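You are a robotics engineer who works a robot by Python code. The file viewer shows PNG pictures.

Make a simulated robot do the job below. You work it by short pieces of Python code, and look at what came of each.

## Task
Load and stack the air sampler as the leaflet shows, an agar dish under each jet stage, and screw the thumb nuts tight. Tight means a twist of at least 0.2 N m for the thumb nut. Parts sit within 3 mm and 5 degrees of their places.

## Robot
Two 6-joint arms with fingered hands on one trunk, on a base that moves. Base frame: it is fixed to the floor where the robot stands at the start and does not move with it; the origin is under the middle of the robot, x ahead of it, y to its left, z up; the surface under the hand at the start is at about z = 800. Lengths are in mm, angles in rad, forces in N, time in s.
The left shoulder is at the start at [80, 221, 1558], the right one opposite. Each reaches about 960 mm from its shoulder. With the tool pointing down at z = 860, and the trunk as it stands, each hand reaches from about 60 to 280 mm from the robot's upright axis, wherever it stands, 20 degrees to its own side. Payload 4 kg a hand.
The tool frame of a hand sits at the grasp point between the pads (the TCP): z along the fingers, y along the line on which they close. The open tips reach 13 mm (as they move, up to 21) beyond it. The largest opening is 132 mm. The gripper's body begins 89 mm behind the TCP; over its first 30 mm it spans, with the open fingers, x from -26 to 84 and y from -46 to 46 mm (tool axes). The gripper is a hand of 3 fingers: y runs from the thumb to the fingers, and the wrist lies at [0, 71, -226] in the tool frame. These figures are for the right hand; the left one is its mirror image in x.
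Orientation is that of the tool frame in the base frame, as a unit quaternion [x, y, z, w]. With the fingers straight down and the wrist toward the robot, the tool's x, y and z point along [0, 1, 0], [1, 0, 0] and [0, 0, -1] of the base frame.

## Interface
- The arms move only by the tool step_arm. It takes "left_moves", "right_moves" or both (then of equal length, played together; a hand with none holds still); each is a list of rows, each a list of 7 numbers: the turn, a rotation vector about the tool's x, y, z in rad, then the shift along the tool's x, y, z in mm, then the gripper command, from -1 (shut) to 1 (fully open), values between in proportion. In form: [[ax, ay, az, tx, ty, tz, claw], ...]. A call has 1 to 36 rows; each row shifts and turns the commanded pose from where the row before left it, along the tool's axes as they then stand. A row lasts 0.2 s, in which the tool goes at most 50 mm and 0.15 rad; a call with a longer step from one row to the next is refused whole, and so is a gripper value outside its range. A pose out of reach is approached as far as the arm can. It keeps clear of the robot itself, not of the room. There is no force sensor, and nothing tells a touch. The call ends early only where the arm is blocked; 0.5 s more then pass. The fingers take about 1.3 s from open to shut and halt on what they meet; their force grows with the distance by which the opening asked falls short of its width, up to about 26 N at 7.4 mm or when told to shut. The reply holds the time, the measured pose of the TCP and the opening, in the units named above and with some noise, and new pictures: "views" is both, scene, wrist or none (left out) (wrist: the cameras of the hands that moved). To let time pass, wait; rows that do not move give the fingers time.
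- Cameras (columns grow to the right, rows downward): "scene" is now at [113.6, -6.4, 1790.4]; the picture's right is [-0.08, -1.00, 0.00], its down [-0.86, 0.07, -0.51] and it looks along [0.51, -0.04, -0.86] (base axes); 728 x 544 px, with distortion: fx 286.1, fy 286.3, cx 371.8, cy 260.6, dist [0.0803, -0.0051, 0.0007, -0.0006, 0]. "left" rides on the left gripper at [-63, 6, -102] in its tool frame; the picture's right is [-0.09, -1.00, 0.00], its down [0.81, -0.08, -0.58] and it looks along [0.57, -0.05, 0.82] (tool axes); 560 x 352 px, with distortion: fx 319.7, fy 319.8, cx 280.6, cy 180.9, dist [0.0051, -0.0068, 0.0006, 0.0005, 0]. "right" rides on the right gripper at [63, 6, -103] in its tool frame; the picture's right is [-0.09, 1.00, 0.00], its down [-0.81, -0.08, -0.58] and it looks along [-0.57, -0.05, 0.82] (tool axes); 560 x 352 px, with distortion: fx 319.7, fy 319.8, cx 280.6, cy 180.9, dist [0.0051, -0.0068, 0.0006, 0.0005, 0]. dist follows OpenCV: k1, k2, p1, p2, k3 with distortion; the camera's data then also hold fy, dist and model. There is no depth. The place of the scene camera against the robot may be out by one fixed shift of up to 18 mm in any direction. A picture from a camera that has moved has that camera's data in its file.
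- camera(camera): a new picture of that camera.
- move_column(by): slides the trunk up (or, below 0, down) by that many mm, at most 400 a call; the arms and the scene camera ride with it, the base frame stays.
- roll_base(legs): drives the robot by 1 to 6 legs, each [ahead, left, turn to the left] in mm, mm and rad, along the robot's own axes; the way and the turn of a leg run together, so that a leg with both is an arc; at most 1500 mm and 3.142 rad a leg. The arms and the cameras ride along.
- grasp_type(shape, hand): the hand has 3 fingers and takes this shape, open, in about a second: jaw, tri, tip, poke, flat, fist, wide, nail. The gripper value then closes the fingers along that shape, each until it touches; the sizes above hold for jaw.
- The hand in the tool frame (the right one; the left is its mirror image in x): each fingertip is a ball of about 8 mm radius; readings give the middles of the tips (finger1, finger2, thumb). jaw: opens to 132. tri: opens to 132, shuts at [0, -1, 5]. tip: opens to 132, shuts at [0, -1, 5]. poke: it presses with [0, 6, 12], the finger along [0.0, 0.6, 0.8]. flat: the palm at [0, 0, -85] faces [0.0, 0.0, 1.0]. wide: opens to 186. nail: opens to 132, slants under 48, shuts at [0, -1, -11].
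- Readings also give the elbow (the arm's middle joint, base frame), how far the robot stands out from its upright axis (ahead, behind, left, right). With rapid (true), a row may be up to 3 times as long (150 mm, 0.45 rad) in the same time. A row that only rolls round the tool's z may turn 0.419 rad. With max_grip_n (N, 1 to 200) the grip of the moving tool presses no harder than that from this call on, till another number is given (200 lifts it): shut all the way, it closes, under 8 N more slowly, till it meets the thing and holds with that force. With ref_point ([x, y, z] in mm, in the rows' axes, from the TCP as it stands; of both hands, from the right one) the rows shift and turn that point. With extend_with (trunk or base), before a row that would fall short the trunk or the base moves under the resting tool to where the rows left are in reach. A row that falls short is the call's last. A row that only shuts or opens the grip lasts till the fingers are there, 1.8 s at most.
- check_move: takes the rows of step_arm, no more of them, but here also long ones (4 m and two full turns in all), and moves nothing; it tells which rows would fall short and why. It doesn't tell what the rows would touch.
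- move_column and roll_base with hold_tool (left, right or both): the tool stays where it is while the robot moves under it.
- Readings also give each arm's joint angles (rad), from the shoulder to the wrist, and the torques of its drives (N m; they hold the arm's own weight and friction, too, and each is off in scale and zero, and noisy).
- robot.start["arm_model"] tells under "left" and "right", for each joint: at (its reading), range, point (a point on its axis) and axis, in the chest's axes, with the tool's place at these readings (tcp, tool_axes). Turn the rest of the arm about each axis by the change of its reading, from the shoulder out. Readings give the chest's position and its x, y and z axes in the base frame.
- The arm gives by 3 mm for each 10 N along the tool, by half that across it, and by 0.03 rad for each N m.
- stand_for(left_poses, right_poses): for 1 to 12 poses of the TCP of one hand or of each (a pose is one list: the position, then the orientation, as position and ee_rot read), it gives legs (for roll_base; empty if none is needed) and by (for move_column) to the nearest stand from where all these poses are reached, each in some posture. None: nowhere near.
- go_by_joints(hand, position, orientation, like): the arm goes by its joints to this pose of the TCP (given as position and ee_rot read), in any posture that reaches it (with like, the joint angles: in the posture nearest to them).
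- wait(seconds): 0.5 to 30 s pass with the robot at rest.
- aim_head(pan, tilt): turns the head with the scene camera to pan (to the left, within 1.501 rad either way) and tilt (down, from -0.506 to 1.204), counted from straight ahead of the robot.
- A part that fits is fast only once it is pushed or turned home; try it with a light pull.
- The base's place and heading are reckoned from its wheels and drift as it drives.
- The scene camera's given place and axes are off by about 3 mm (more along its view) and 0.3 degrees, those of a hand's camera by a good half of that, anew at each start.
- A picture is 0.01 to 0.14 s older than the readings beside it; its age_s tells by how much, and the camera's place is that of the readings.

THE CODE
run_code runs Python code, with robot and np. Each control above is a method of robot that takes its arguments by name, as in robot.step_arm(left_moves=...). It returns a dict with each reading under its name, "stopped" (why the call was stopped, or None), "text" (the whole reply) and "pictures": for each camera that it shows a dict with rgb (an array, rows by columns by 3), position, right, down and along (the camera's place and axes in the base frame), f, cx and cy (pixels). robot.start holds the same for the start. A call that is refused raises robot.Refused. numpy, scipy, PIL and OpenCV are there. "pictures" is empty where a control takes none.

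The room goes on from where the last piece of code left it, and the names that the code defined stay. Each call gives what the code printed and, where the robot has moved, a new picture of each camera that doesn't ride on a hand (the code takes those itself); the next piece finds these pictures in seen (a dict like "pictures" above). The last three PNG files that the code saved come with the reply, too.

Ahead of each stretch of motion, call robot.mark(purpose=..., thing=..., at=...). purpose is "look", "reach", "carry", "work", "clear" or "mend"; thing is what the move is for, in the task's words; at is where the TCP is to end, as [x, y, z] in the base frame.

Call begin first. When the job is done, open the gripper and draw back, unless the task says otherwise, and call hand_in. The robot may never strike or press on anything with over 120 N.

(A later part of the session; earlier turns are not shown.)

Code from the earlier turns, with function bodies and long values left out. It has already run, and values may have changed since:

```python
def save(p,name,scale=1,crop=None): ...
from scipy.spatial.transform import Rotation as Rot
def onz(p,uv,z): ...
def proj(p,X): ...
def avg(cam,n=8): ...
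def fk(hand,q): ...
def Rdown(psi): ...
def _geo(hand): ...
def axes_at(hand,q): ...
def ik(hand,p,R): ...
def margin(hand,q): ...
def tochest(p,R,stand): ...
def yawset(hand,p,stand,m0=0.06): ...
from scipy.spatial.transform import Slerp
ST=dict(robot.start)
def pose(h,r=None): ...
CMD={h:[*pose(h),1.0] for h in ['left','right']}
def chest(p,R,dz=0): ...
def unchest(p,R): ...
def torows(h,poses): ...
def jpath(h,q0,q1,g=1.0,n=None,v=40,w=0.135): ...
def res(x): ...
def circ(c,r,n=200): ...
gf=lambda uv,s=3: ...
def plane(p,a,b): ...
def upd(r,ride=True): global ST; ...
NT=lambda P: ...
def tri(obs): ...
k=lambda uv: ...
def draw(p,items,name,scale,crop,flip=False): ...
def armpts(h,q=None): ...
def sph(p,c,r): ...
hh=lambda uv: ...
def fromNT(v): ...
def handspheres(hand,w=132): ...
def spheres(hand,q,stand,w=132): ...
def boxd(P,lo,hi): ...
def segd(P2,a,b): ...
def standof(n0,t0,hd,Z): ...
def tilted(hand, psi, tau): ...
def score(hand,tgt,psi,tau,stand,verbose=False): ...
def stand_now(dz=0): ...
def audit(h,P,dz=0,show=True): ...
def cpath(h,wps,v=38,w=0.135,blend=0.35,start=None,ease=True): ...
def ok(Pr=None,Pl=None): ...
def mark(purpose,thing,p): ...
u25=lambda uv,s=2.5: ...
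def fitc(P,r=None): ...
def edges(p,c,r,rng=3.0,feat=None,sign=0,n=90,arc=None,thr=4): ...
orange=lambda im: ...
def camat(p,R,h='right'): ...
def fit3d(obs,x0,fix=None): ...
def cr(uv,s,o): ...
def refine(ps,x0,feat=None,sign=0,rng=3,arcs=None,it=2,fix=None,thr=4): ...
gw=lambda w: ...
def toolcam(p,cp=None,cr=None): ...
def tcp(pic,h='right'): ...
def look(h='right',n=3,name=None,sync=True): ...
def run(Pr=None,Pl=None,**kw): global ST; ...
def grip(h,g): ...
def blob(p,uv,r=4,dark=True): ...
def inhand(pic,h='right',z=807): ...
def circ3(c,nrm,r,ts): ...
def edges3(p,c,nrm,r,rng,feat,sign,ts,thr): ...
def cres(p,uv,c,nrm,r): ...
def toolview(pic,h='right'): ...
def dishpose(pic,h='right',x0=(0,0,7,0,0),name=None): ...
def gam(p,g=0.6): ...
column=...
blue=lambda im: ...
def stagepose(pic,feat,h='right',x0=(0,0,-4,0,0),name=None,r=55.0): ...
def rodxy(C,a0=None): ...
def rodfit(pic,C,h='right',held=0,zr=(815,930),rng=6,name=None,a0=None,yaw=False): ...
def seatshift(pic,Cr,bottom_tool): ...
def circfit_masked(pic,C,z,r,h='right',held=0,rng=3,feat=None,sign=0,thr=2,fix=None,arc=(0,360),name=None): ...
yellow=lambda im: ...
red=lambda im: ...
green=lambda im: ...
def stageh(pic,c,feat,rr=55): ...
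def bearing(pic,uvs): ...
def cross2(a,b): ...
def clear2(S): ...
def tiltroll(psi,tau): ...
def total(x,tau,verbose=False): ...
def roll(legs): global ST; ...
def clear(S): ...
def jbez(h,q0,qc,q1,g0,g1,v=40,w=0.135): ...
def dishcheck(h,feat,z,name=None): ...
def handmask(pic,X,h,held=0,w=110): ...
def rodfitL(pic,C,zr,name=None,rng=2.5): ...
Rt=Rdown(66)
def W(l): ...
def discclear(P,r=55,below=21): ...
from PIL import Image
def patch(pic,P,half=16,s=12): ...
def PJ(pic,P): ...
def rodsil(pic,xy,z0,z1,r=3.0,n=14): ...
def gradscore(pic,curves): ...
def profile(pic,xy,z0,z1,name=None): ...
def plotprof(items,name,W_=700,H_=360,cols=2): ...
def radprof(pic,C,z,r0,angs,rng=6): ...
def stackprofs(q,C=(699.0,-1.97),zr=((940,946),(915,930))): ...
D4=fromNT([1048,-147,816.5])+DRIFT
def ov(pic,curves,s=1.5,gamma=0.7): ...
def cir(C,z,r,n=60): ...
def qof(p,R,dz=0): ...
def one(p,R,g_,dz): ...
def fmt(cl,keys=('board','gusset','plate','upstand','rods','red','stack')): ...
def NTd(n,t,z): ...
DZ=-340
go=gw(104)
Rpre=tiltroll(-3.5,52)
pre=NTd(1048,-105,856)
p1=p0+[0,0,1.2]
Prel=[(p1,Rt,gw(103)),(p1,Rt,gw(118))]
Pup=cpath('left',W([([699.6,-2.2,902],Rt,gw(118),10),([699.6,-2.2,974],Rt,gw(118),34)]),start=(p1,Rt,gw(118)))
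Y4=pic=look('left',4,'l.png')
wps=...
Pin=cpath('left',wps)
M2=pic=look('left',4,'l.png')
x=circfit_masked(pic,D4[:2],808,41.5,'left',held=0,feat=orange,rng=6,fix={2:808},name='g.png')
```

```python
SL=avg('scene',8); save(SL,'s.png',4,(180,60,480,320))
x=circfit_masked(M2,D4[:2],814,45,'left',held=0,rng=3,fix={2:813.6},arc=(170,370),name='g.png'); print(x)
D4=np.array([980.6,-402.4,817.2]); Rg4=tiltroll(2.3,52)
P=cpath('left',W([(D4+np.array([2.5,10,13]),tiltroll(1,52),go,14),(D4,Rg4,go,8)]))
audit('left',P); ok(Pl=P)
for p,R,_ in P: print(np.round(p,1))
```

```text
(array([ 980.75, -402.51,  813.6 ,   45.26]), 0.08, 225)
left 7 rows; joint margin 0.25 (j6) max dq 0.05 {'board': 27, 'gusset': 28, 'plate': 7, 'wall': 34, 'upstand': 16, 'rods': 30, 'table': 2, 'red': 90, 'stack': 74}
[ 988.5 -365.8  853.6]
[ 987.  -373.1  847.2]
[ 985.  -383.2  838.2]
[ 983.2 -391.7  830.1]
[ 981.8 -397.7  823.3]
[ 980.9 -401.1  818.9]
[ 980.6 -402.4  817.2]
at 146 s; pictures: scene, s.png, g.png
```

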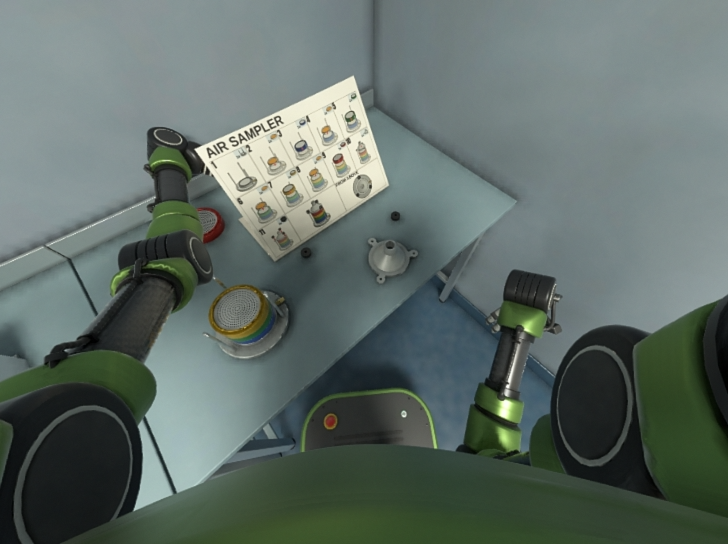

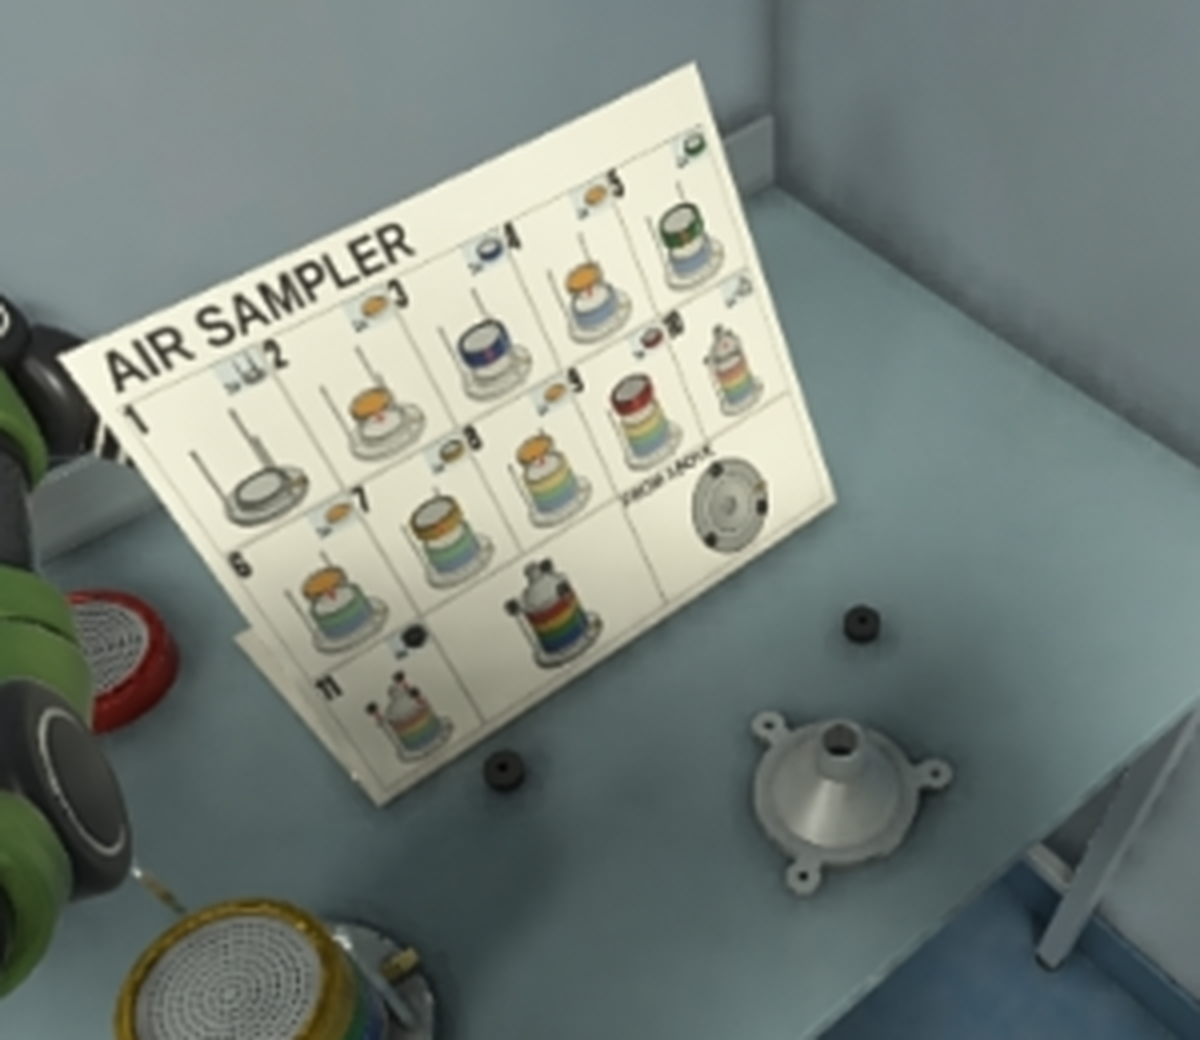

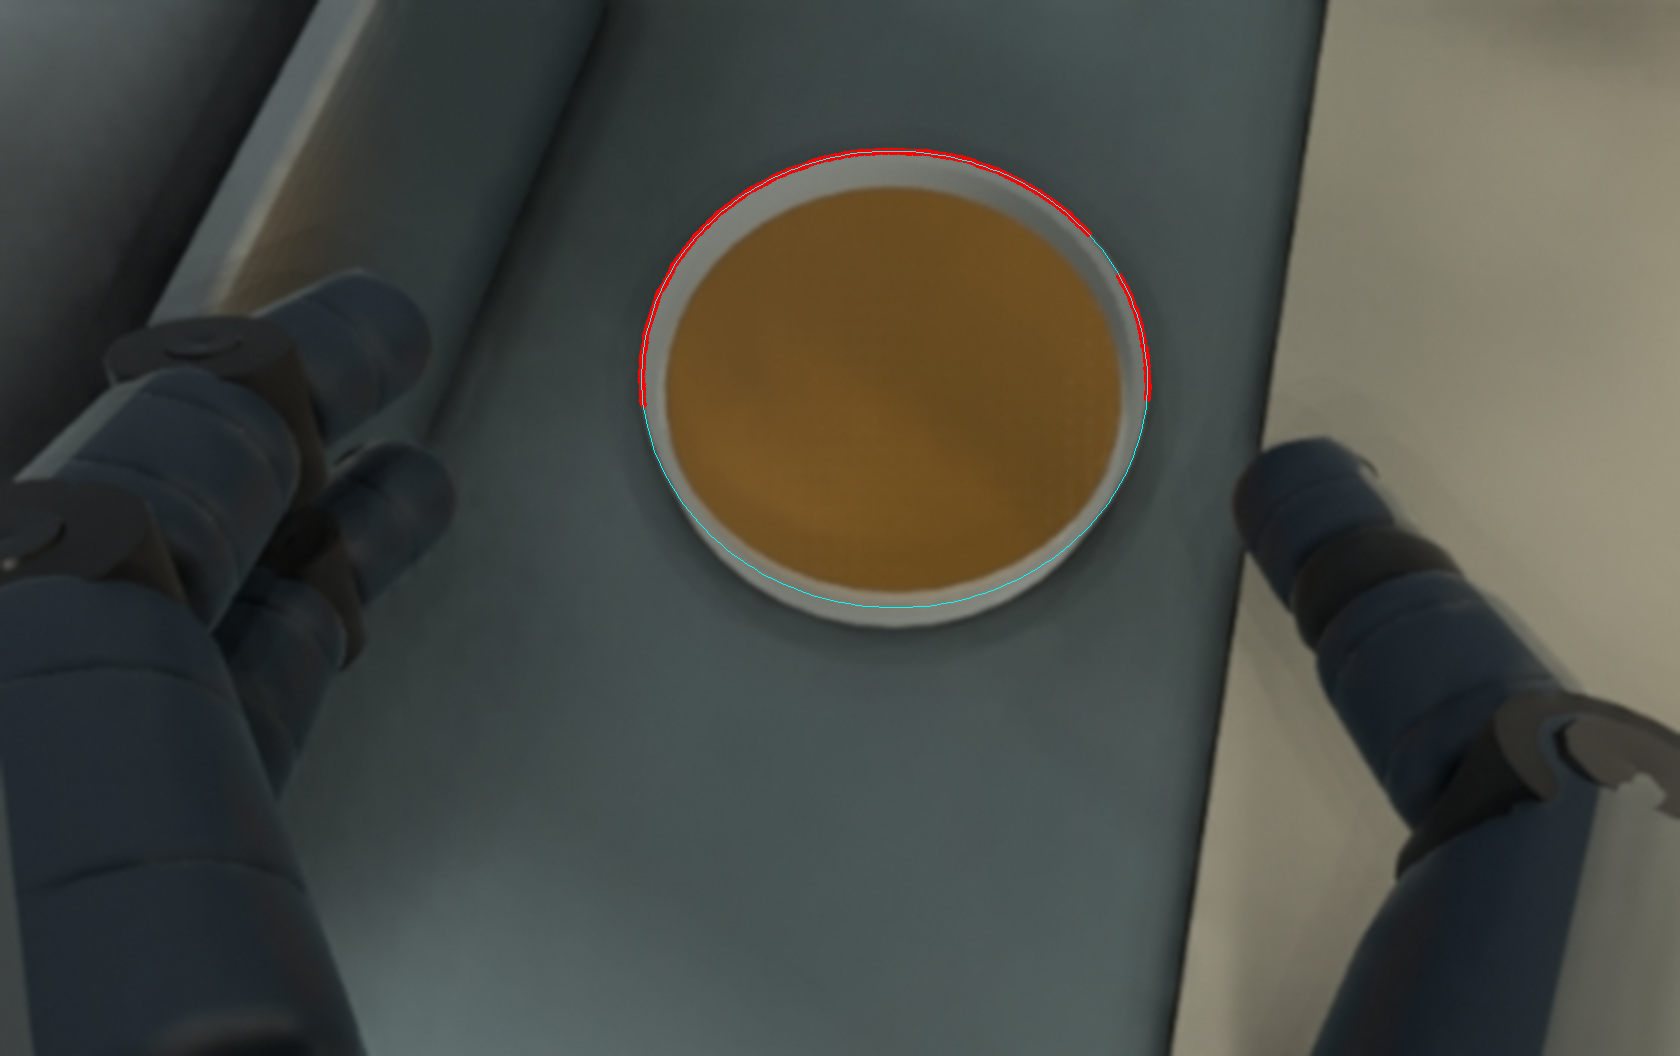

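```python
run(Pl=P)
print(ST['chest position'],ST['left_joint angles'],ST['left_elbow'],ST['left_joint torques'])
M3=pic=look('left',4,'l.png')
x=circfit_masked(M3,D4[:2],813.6,45.2,'left',held=0,rng=3,fix={3:45.2},arc=(190,350),name='g.png'); print(x)
p,R=tcp(pic,'left'); print([np.round(p+R@np.array(t),1) for t in ST['left_fingertips']])
```

```text
left t 148.1 read [ 978.  -401.5  817.3] w 102.8 tips [[-12.0, 59.7, 4.4], [11.5, 60.0, 5.3], [0.0, -61.2, 4.2]]
[297.1, 115.3, 1233.7] [0.227, 0.911, 0.0, 0.567, 1.012, -1.58, 0.276] [764.9, -8.4, 1034.7] [0.28, 29.0, 2.7, 7.92, 0.13, 0.31, 0.09]
  left tcp [ 979.76 -403.37  819.12] off aim [-0.84 -0.97  1.92] deg [-0.08  0.11 -0.32]
(array([ 981.58, -403.23,  814.71,   45.2 ]), 0.1, 224)
[array([1039. , -412.2,  831.1]), array([1040.5, -398.4,  812.2]), array([ 919.2, -408.8,  811.1])]
at 148 s; pictures: scene, l.png, g.png
```

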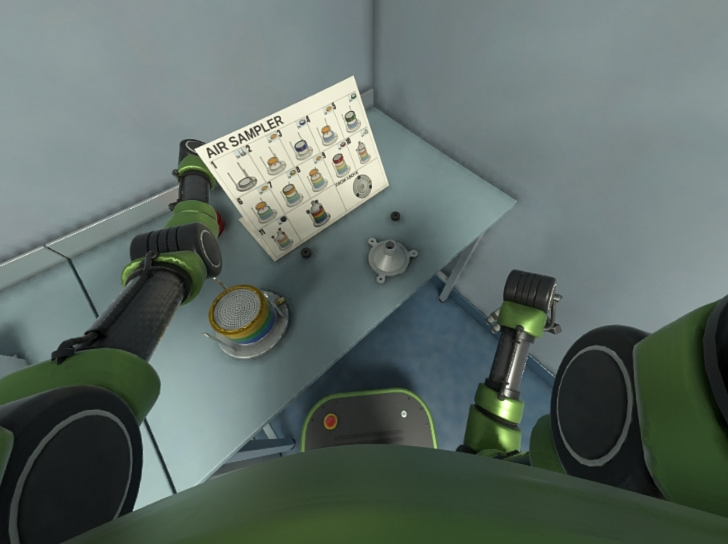

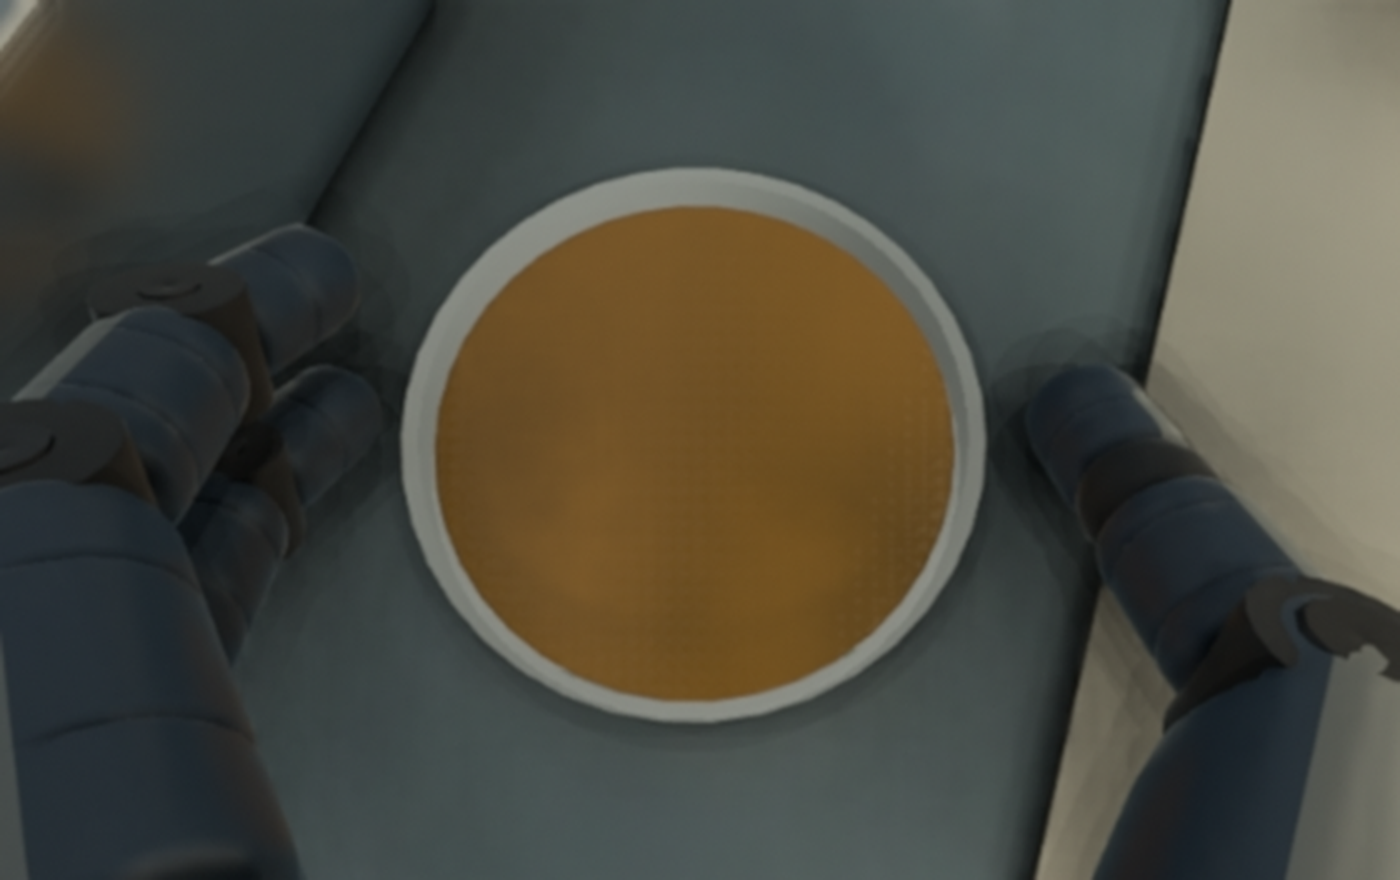

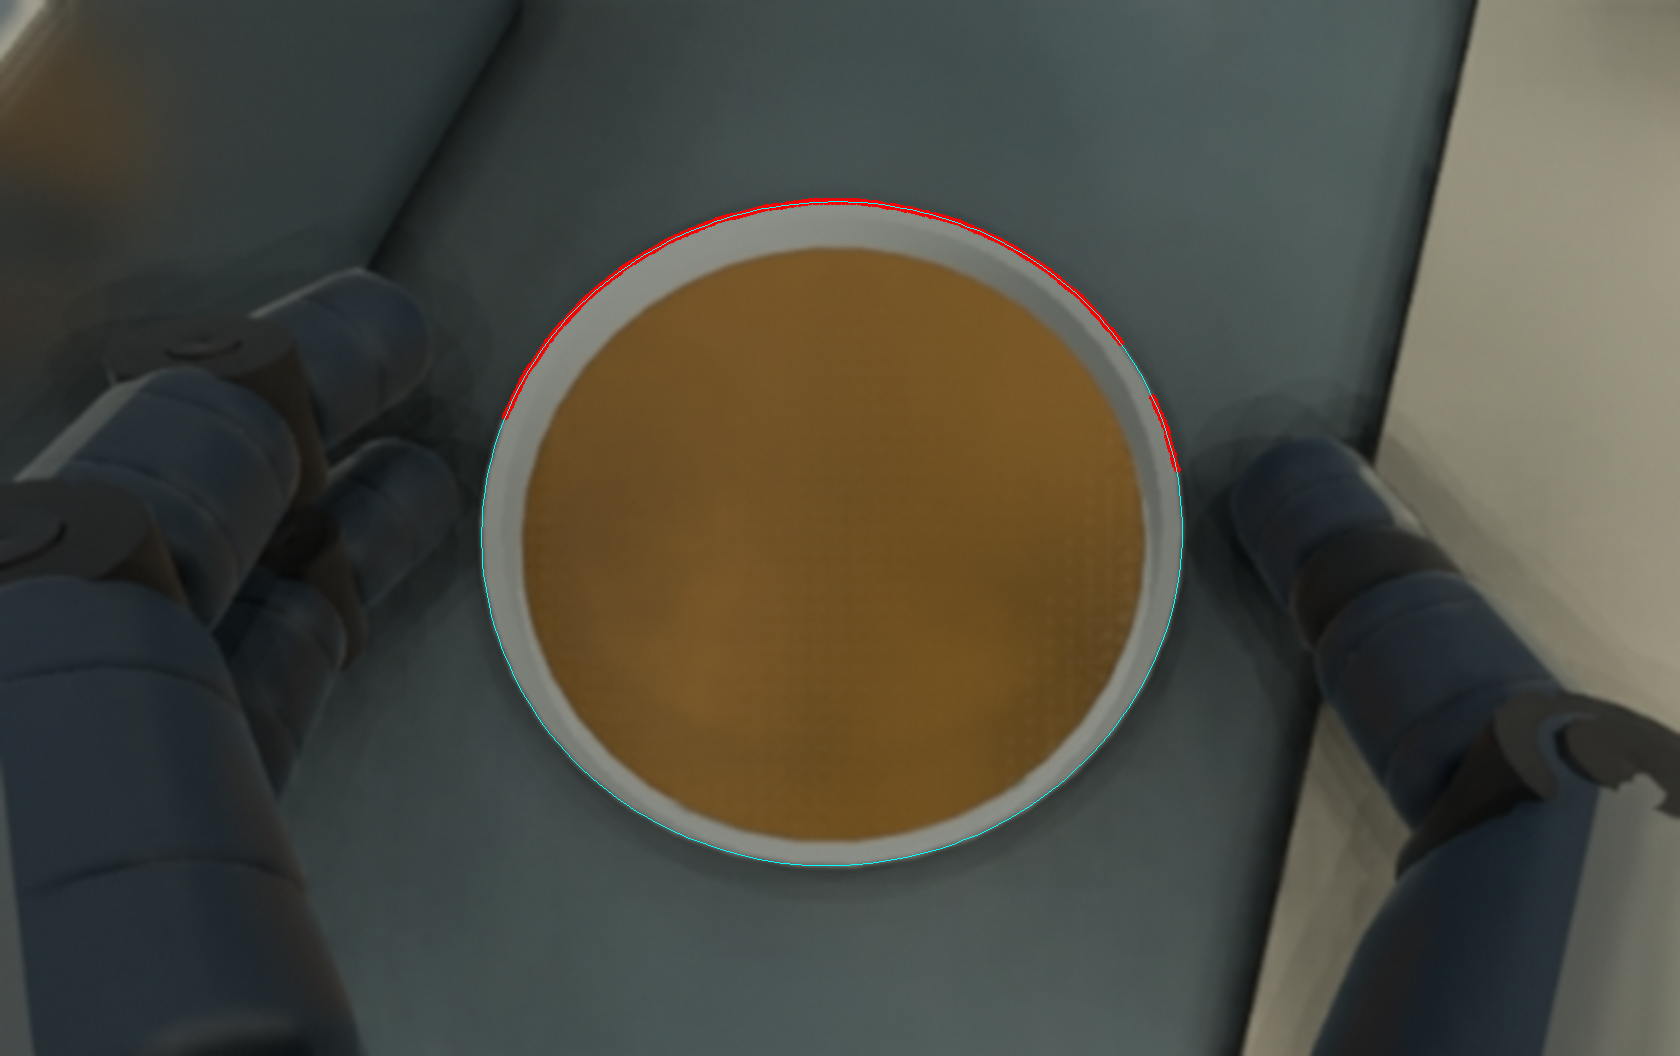

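```python
p0=CMD['left'][0]; t1=p0+np.array([1.5,0.2,-1.3])
gd=gw(85.5)
run(Pl=[(t1,Rg4,gw(98)),(t1,Rg4,gd)])
M4=pic=look('left',4,'l.png',sync=False)
x=circfit_masked(M4,D4[:2],813.6,45.2,'left',held=0,rng=3,fix={3:45.2},arc=(200,340)); print(x)
p,R=tcp(pic,'left'); print([np.round(p+R@np.array(t),1) for t in ST['left_fingertips']])
zg=CMD['left'][0][2]
Pd=cpath('left',W([(NTd(1049,-110,zg),tiltroll(-1.5,52),gd,20),(NTd(1049,-70,zg),tiltroll(-3.5,52),gd,22),(NTd(1049,-30,zg),tiltroll(-4.5,52),gd,22),(NTd(1049,-4,zg),tiltroll(-4.5,52),gd,16)]))
audit('left',Pd); ok(Pl=Pd)
```

```text
left t 149.5 read [ 982.3 -402.2  816.8] w 78.3 tips [[-11.7, 44.0, 4.7], [12.2, 52.7, 4.9], [-0.1, -47.6, 3.0]]
  left tcp [ 979.51 -402.1   817.94] off aim [-1.76  1.08  0.12] deg [-0.22 -0.1   0.14]
(array([ 983.04, -399.69,  814.95,   45.2 ]), 0.08, 209)
[array([1023.2, -411.1,  828.3]), array([1032.9, -396.2,  810.2]), array([ 932.4, -406.6,  811.8])]
left 9 rows; joint margin 0.10 (j6) max dq 0.06 {'board': 32, 'gusset': 22, 'plate': 14, 'wall': 28, 'upstand': 24, 'rods': 27, 'table': 3, 'red': 29, 'stack': 46}
at 149 s; pictures: scene, l.png
```

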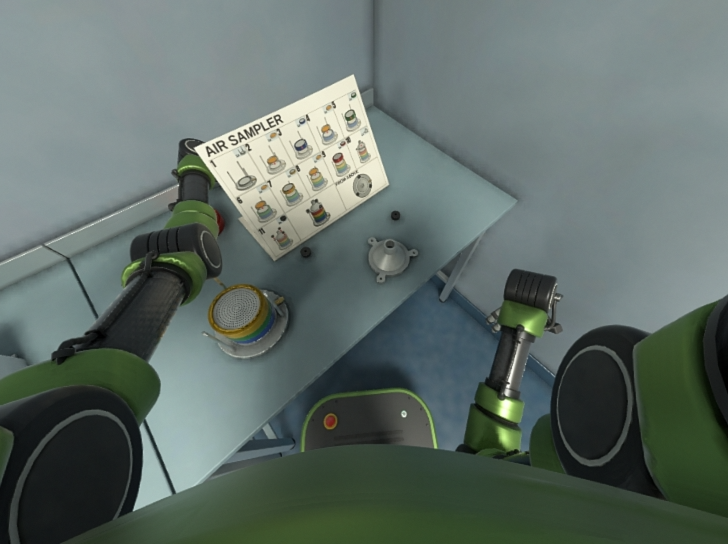

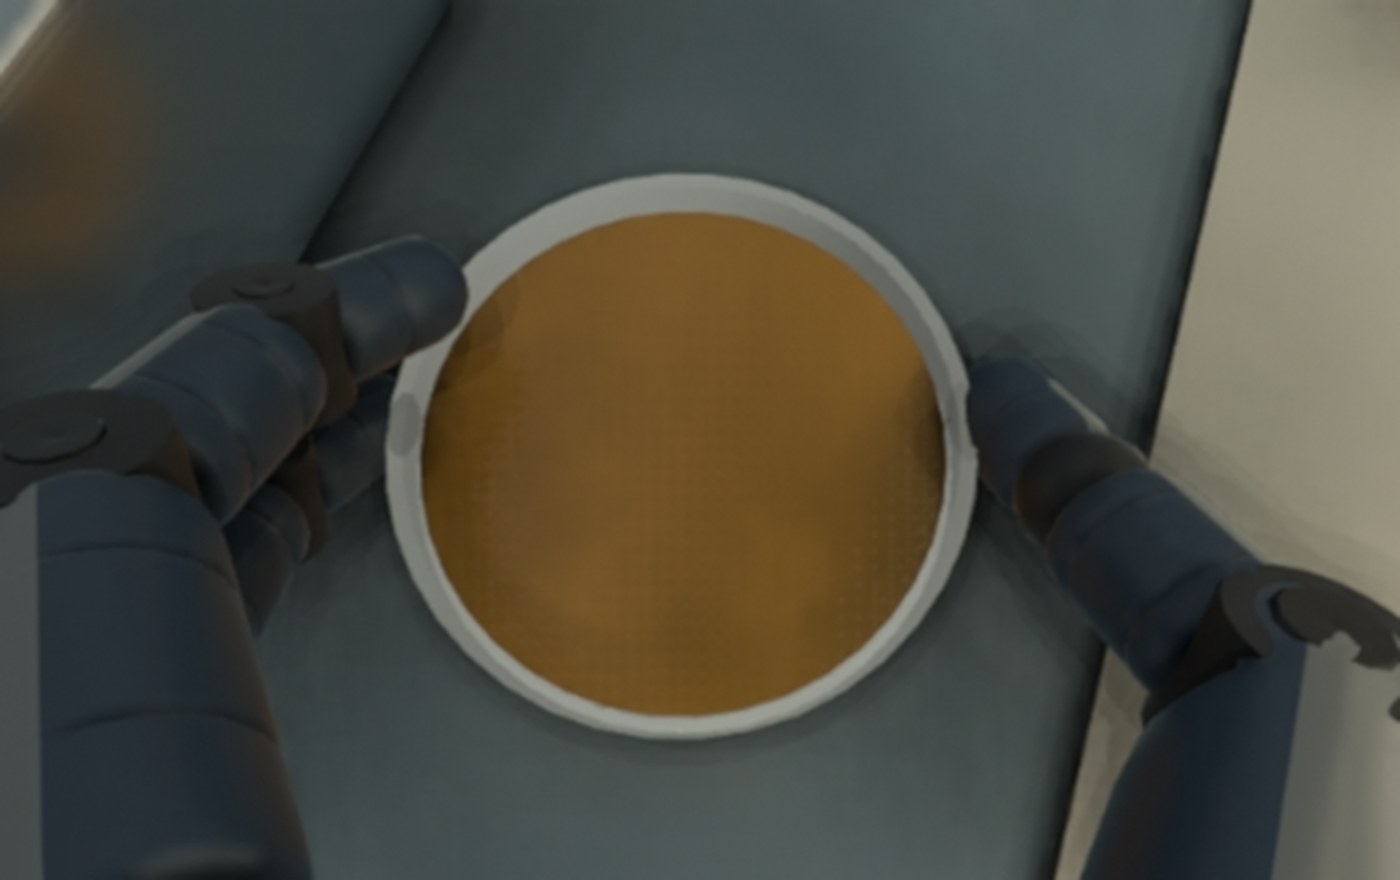

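```python
mark('carry','agar dish',Pd[-1][0])
run(Pl=Pd)
print(ST['chest position'],ST['left_joint angles'],ST['left_elbow'],ST['left_joint torques'])
M5=pic=look('left',4,'l.png')
p,R=tcp(pic,'left')
x=circfit_masked(M5,p[:2]+[3.5,2],814.5,45.2,'left',held=0,rng=4,fix={3:45.2},arc=(200,340),name='g.png'); print(x)
print([np.round(p+R@np.array(t),1) for t in ST['left_fingertips']])
```

```text
left t 151.8 read [1016.9 -263.9  817.1] w 80.4 tips [[-12.1, 45.6, 4.9], [12.4, 52.4, 4.7], [-0.6, -50.0, 3.4]]
[296.8, 116.2, 1231.0] [0.445, 0.778, 0.0, 0.824, 0.988, -1.918, 0.204] [778.7, 61.2, 991.2] [2.1, 24.29, 1.63, 8.47, -0.55, 0.09, 0.36]
  left tcp [1017.57 -263.4   817.62] off aim [ 0.39  0.28 -0.2 ] deg [-0.06 -0.01  0.56]
(array([1019.59, -261.85,  813.4 ,   45.2 ]), 0.11, 221)
[array([1061.5, -277.8,  828.3]), array([1071. , -263.2,  809.8]), array([ 967.8, -263. ,  811.5])]
at 152 s; pictures: scene, l.png, g.png
```

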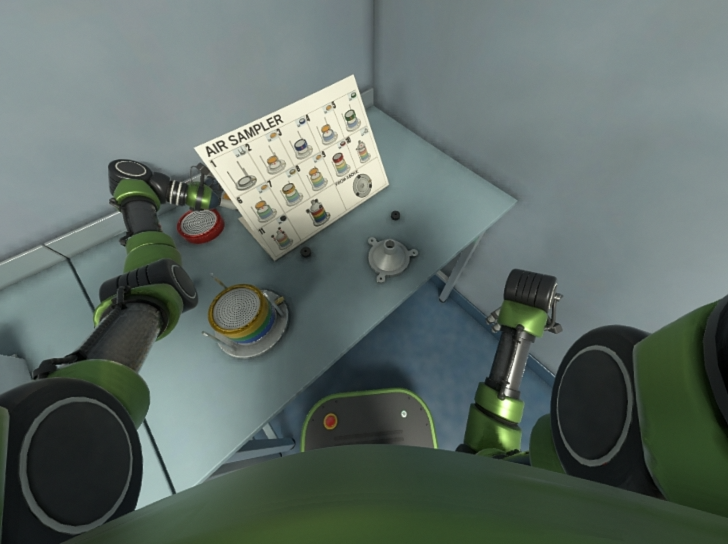

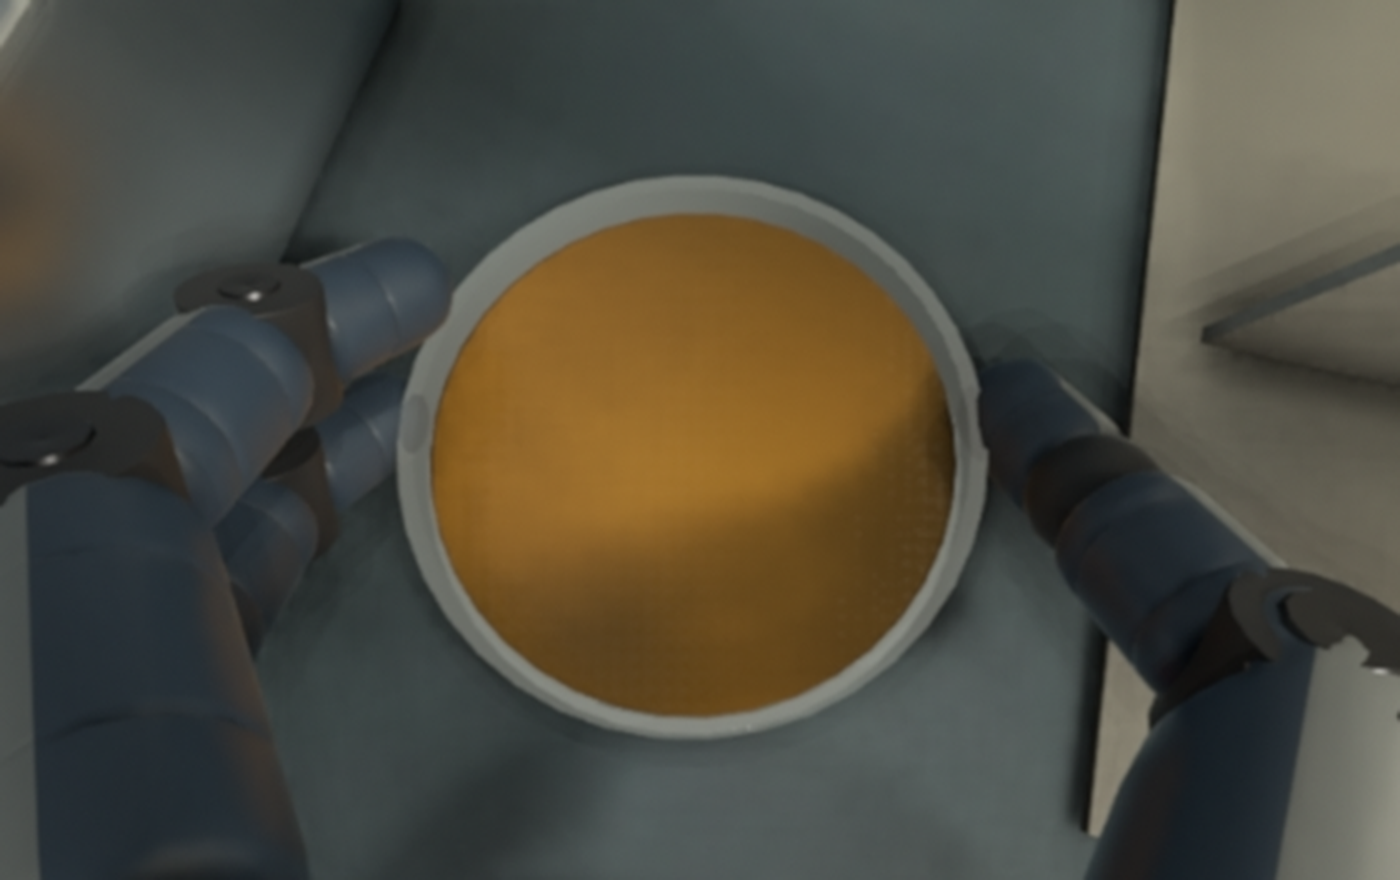

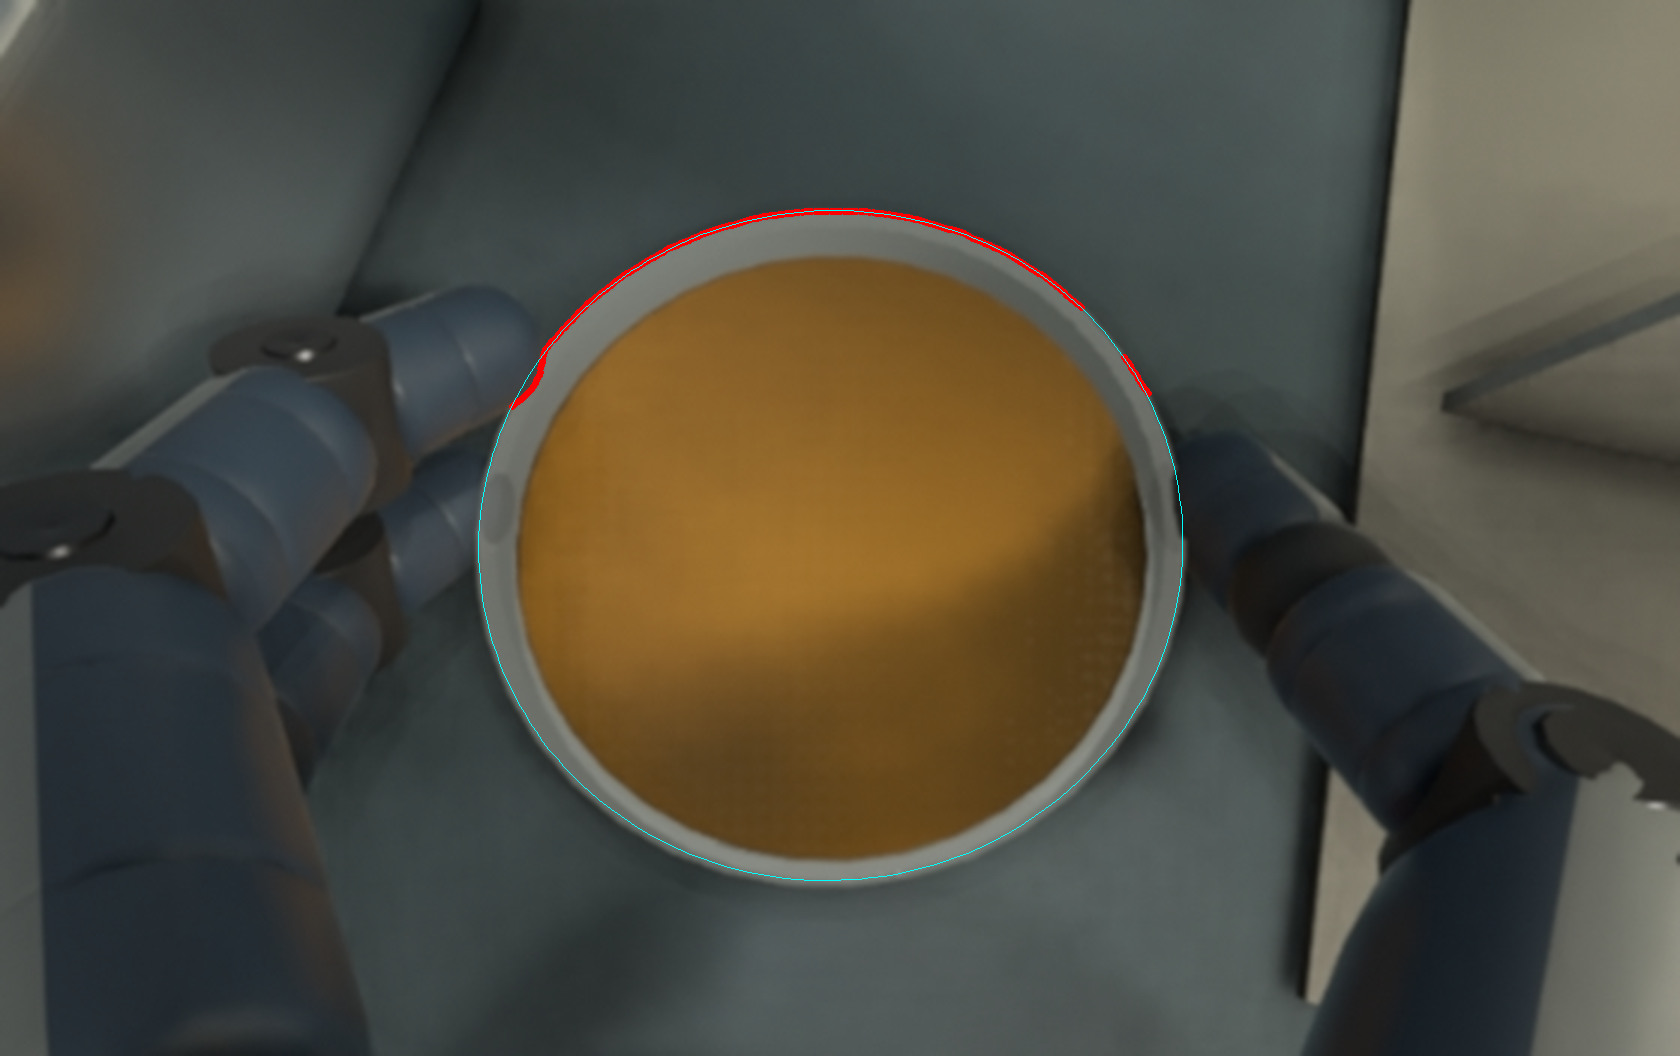

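```python
Dc=np.array([1019.4,-261.6,0]); R0=CMD['left'][1]; p0=CMD['left'][0]
Rv=Rdown(47)
def slerp(Ra,Rb,s): return Slerp([0,1],Rot.from_matrix([Ra,Rb]))([s]).as_matrix()[0]
for s in np.linspace(0,1,6):
    for z in (822,832,842):
        r=one(Dc+[0,0,z],slerp(R0,Rv,s),gw(102),0)
        print(round(s,1),z,None if r is None else (np.round(r[0],2),'m%.2f'%r[1][0],fmt(r[2])))
```

```text
0.0 822 (array([ 0.45,  0.8 ,  0.  ,  0.79,  0.98, -1.91,  0.19]), 'm0.10', 'boa119 gus29 pla11 ups14 rod36 red32 sta45')
0.0 832 (array([ 0.45,  0.8 ,  0.  ,  0.82, -2.15,  1.93, -2.92]), 'm0.08', 'boa114 gus31 pla19 ups14 rod35 red39 sta44')
0.0 842 (array([ 0.45,  0.8 ,  0.  ,  0.85, -2.14,  1.94, -2.89]), 'm0.06', 'boa109 gus33 pla28 ups14 rod35 red47 sta44')
0.2 822 (array([ 0.41,  0.77,  0.  ,  0.91, -2.18,  1.88, -2.61]), 'm0.12', 'boa101 gus27 pla16 ups14 rod25 red33 sta31')
0.2 832 (array([ 0.41,  0.77,  0.  ,  0.94, -2.17,  1.9 , -2.59]), 'm0.11', 'boa96 gus30 pla24 ups14 rod25 red42 sta32')
0.2 842 (array([ 0.41,  0.77,  0.  ,  0.97, -2.16,  1.92, -2.57]), 'm0.09', 'boa91 gus32 pla33 ups14 rod25 red48 sta32')
0.4 822 (array([ 0.38,  0.78,  0.  ,  0.96, -2.22,  1.85, -2.32]), 'm0.16', 'boa90 gus29 pla20 ups16 rod17 red34 sta30')
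0.4 832 (array([ 0.38,  0.78,  0.  ,  0.98, -2.22,  1.87, -2.3 ]), 'm0.14', 'boa85 gus32 pla28 ups16 rod18 red39 sta31')
0.4 842 (array([ 0.38,  0.78,  0.  ,  1.01, -2.21,  1.88, -2.27]), 'm0.13', 'boa80 gus34 pla37 ups16 rod18 red45 sta32')
0.6 822 (array([ 0.34,  0.82,  0.  ,  0.93, -2.29,  1.81, -2.05]), 'm0.20', 'boa74 gus33 pla26 ups20 rod14 red32 sta41')
0.6 832 (array([ 0.34,  0.82,  0.  ,  0.95, -2.28,  1.83, -2.03]), 'm0.18', 'boa72 gus36 pla33 ups20 rod14 red37 sta42')
0.6 842 (array([ 0.34,  0.83,  0.  ,  0.98, -2.28,  1.85, -2.01]), 'm0.16', 'boa69 gus39 pla41 ups20 rod15 red41 sta44')
0.8 822 (array([ 0.3 ,  0.9 ,  0.  ,  0.82, -2.37,  1.76, -1.82]), 'm0.24', 'boa56 gus41 pla31 ups26 rod24 red28 sta65')
0.8 832 (array([ 0.3 ,  0.9 ,  0.  ,  0.85, -2.36,  1.78, -1.8 ]), 'm0.22', 'boa53 gus44 pla37 ups26 rod25 red31 sta66')
0.8 842 (array([ 0.3 ,  0.9 ,  0.  ,  0.87, -2.36,  1.8 , -1.78]), 'm0.21', 'boa52 gus47 pla44 ups26 rod26 red35 sta67')
1.0 822 (array([ 0.27,  1.03,  0.  ,  0.59, -2.44,  1.68, -1.63]), 'm0.32', 'boa39 gus49 pla37 ups30 rod62 red24 sta109')
1.0 832 (array([ 0.27,  1.02,  0.  ,  0.63, -2.44,  1.71, -1.61]), 'm0.30', 'boa37 gus52 pla42 ups31 rod61 red25 sta108')
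1.0 842 (array([ 0.27,  1.02,  0.  ,  0.66, -2.44,  1.73, -1.59]), 'm0.28', 'boa36 gus54 pla48 ups31 rod60 red26 sta108')
at 152 s; pictures: none, as the robot has not moved
```

```python
def Rmix(psi,tau):
    # roll fades with tau as in tiltroll
    return tiltroll(psi,tau)
print(np.round(tiltroll(47,0)-Rdown(47),3))
best=[]
for tau,z in [(52,824),(42,830),(32,833),(22,833),(12,831),(0,828)]:
    row=[]
    for psi in np.arange(-12,52,2.):
        r=one(Dc+[0,0,z],tiltroll(psi,tau),gw(102),0)
        if r is not None: row.append((abs(r[0][3]-(0.8-0.17*(52-tau)/52)),psi,r))
    _,psi,r=min(row,key=lambda a:a[0]); best.append((tau,z,psi))
    print(tau,z,psi,np.round(r[0],2),'m%.2f'%r[1][0],fmt(r[2]))
```

```text
[[0. 0. 0.]
 [0. 0. 0.]
 [0. 0. 0.]]
52 824 -4.0 [ 0.45  0.8   0.    0.79  0.98 -1.91  0.2 ] m0.09 boa118 gus29 pla12 ups14 rod36 red34 sta46
42 830 -6.0 [ 0.41  0.87  0.    0.76 -2.27  1.98 -2.84] m0.03 boa107 gus32 pla17 ups14 rod37 red50 sta64
32 833 -4.0 [ 0.37  0.91  0.    0.75 -2.37  2.   -2.68] m0.00 boa93 gus32 pla20 ups13 rod39 red59 sta75
22 833 2.0 [ 0.32  0.95  0.    0.72 -2.44  1.99 -2.48] m0.01 boa68 gus30 pla21 ups13 rod44 red61 sta86
12 831 16.0 [ 0.29  0.99  0.    0.68 -2.47  1.92 -2.17] m0.09 boa47 gus30 pla24 ups15 rod51 red51 sta97
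0 828 48.0 [ 0.27  1.01  0.    0.63 -2.44  1.69 -1.6 ] m0.31 boa38 gus51 pla40 ups32 rod58 red24 sta105
at 152 s; pictures: none, as the robot has not moved
```

```python
for tau,z,psis in [(43,828,(0,3)),(33,831,(6,10)),(22,831,(14,20)),(11,830,(28,33))]:
    for psi in psis:
        r=one(Dc+[0,0,z],tiltroll(psi,tau),gw(102),0)
        print(tau,z,psi,np.round(r[0],2),'m%.2f'%r[1][0],fmt(r[2]))
go2=gw(102)
wps=W([(Dc+[0,0,828],tiltroll(1,43),go2),(Dc+[0,0,831],tiltroll(7,33),go2),(Dc+[0,0,831],tiltroll(16,22),go2),(Dc+[0,0,830],tiltroll(29,11),go2),(Dc+[0,0,828],Rv,go2)])
Pt=cpath('left',wps,start=(p0,R0,go2))
audit('left',Pt); ok(Pl=[(p0,R0,go2)]+Pt)
for p,R,_ in Pt:
    tips=[p+R@np.array(t) for t in [(-12,59.5,5),(12,59.5,5),(0,-60.5,4.2)]]
    print(np.round(p,1),[ (round(np.hypot(*(t-Dc)[:2])-53.2,1),round(t[2]-8-799.8,1)) for t in tips])
```

```text
43 828 0 [ 0.41  0.79  0.    0.9  -2.23  1.93 -2.72] m0.08 boa100 gus29 pla16 ups14 rod26 red43 sta37
43 828 3 [ 0.41  0.75  0.    0.97 -2.21  1.9  -2.66] m0.10 boa96 gus28 pla17 ups14 rod24 red41 sta27
33 831 6 [ 0.37  0.8   0.    0.96 -2.31  1.93 -2.49] m0.07 boa86 gus29 pla20 ups14 rod17 red49 sta37
33 831 10 [ 0.36  0.77  0.    1.02 -2.3   1.9  -2.41] m0.11 boa81 gus29 pla21 ups15 rod14 red45 sta26
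22 831 14 [ 0.32  0.85  0.    0.91 -2.39  1.92 -2.25] m0.09 boa62 gus30 pla22 ups15 rod17 red50 sta52
22 831 20 [ 0.32  0.81  0.    0.99 -2.38  1.87 -2.14] m0.13 boa58 gus30 pla25 ups17 rod9 red45 sta38
11 830 28 [ 0.28  0.92  0.    0.81 -2.43  1.84 -1.94] m0.16 boa45 gus36 pla28 ups21 rod29 red40 sta73
11 830 33 [ 0.28  0.89  0.    0.87 -2.43  1.81 -1.86] m0.20 boa42 gus39 pla31 ups24 rod20 red35 sta62
left 12 rows; joint margin 0.09 (j6) max dq 0.16 {'board': 38, 'gusset': 26, 'plate': 9, 'wall': 18, 'upstand': 14, 'rods': 14, 'table': 4, 'red': 25, 'stack': 33}
[1017.9 -263.   819.6] [(np.float64(5.6), np.float64(23.1)), (np.float64(5.8), np.float64(4.7)), (np.float64(8.4), np.float64(3.9))]
[1018.7 -262.3  824.3] [(np.float64(6.4), np.float64(26.3)), (np.float64(6.5), np.float64(9.2)), (np.float64(7.7), np.float64(8.8))]
[1019.3 -261.7  828.7] [(np.float64(7.1), np.float64(28.8)), (np.float64(7.2), np.float64(13.6)), (np.float64(7.1), np.float64(13.5))]
[1019.4 -261.6  830.5] [(np.float64(7.4), np.float64(28.5)), (np.float64(7.3), np.float64(15.4)), (np.float64(7.0), np.float64(15.6))]
[1019.4 -261.6  831. ] [(np.float64(7.6), np.float64(27.1)), (np.float64(7.3), np.float64(16.1)), (np.float64(7.1), np.float64(16.5))]
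[1019.4 -261.6  830.9] [(np.float64(7.7), np.float64(25.1)), (np.float64(7.3), np.float64(16.2)), (np.float64(7.1), np.float64(16.9))]
[1019.4 -261.6  830.5] [(np.float64(7.7), np.float64(23.1)), (np.float64(7.3), np.float64(16.1)), (np.float64(7.2), np.float64(17.0))]
[1019.4 -261.6  830. ] [(np.float64(7.7), np.float64(21.0)), (np.float64(7.4), np.float64(15.9)), (np.float64(7.2), np.float64(17.0))]
[1019.4 -261.6  829.4] [(np.float64(7.6), np.float64(18.9)), (np.float64(7.4), np.float64(15.6)), (np.float64(7.3), np.float64(16.9))]
[1019.4 -261.6  828.7] [(np.float64(7.6), np.float64(16.8)), (np.float64(7.4), np.float64(15.1)), (np.float64(7.3), np.float64(16.7))]
[1019.4 -261.6  828.2] [(np.float64(7.5), np.float64(15.6)), (np.float64(7.5), np.float64(15.1)), (np.float64(7.3), np.float64(16.2))]
[1019.4 -261.6  828. ] [(np.float64(7.5), np.float64(15.2)), (np.float64(7.5), np.float64(15.2)), (np.float64(7.3), np.float64(16.0))]
at 152 s; pictures: scene
```

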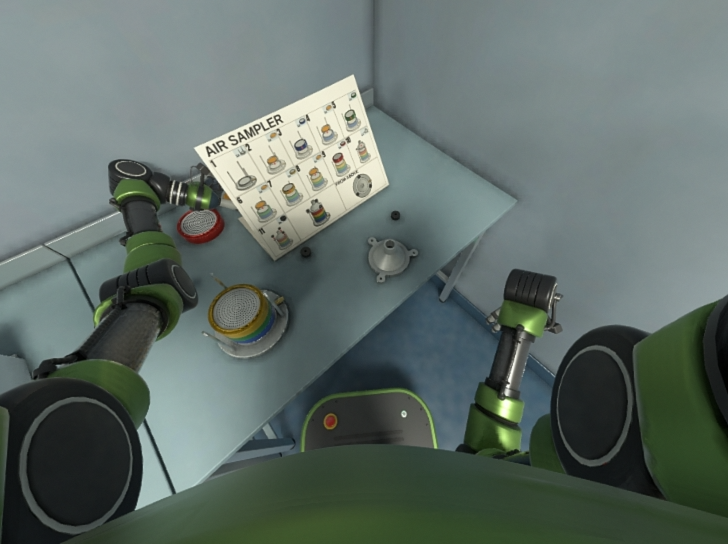

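```python
Rv=Rdown(50)
wpsf=lambda: W([(Dc+[0,0,833],tiltroll(1,43),go2),(Dc+[0,0,833],tiltroll(7,33),go2),(Dc+[0,0,832],tiltroll(16,22),go2),(Dc+[0,0,831],tiltroll(30,11),go2),(Dc+[0,0,828],Rv,go2)])
Pt=cpath('left',wpsf(),start=(p0+[0,0,16],R0,go2))
audit('left',Pt+[(Dc+[0,0,814],Rv,go2)],16)
print(one(Dc+[0,0,814],Rv,go2,16)[0])
mark('reach','agar dish',Dc+[0,0,814.5])
run(Pl=[(p0,R0,go2)])
column(16)
print(ST['left_width'],ST['left_fingertips'])
M6=pic=look('left',3,'l.png')
x=circfit_masked(M6,Dc[:2],814.5,45.2,'left',held=0,rng=4,fix={3:45.2},arc=(200,340)); print(x)
Pt=cpath('left',wpsf()); audit('left',Pt); ok(Pl=Pt)
```

```text
left 13 rows; joint margin 0.11 (j6) max dq 0.16 {'board': 37, 'gusset': 29, 'plate': 20, 'wall': 22, 'upstand': 14, 'rods': 25, 'table': 2, 'red': 19, 'stack': 47}
[ 0.27  1.01  0.    0.54 -2.45  1.6  -1.63]
left t 153.5 read [1017.3 -262.9  816.9] w 102.8 tips [[-12.6, 58.8, 4.8], [11.5, 58.5, 4.2], [0.1, -63.6, 3.3]]
{'time': 154.3, 'stopped': None, 'chest position': [297.3, 115.3, 1247.0], 'right_position': [187.7, -390.6, 744.3], 'left_position': [1016.9, -264.0, 832.3]}
101.8 [[-12.0, 59.3, 5.1], [11.5, 58.5, 4.2], [0.3, -60.9, 3.9]]
  left tcp [1016.42 -262.96  831.94] off aim [-1.15  0.44 -1.68] deg [ 0.12 -0.35 -0.18]
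(array([1019.77, -260.92,  814.11,   45.2 ]), 0.08, 222)
left 12 rows; joint margin 0.10 (j6) max dq 0.16 {'board': 38, 'gusset': 28, 'plate': 18, 'wall': 22, 'upstand': 14, 'rods': 24, 'table': 16, 'red': 23, 'stack': 46}
at 154 s; pictures: scene, l.png
```

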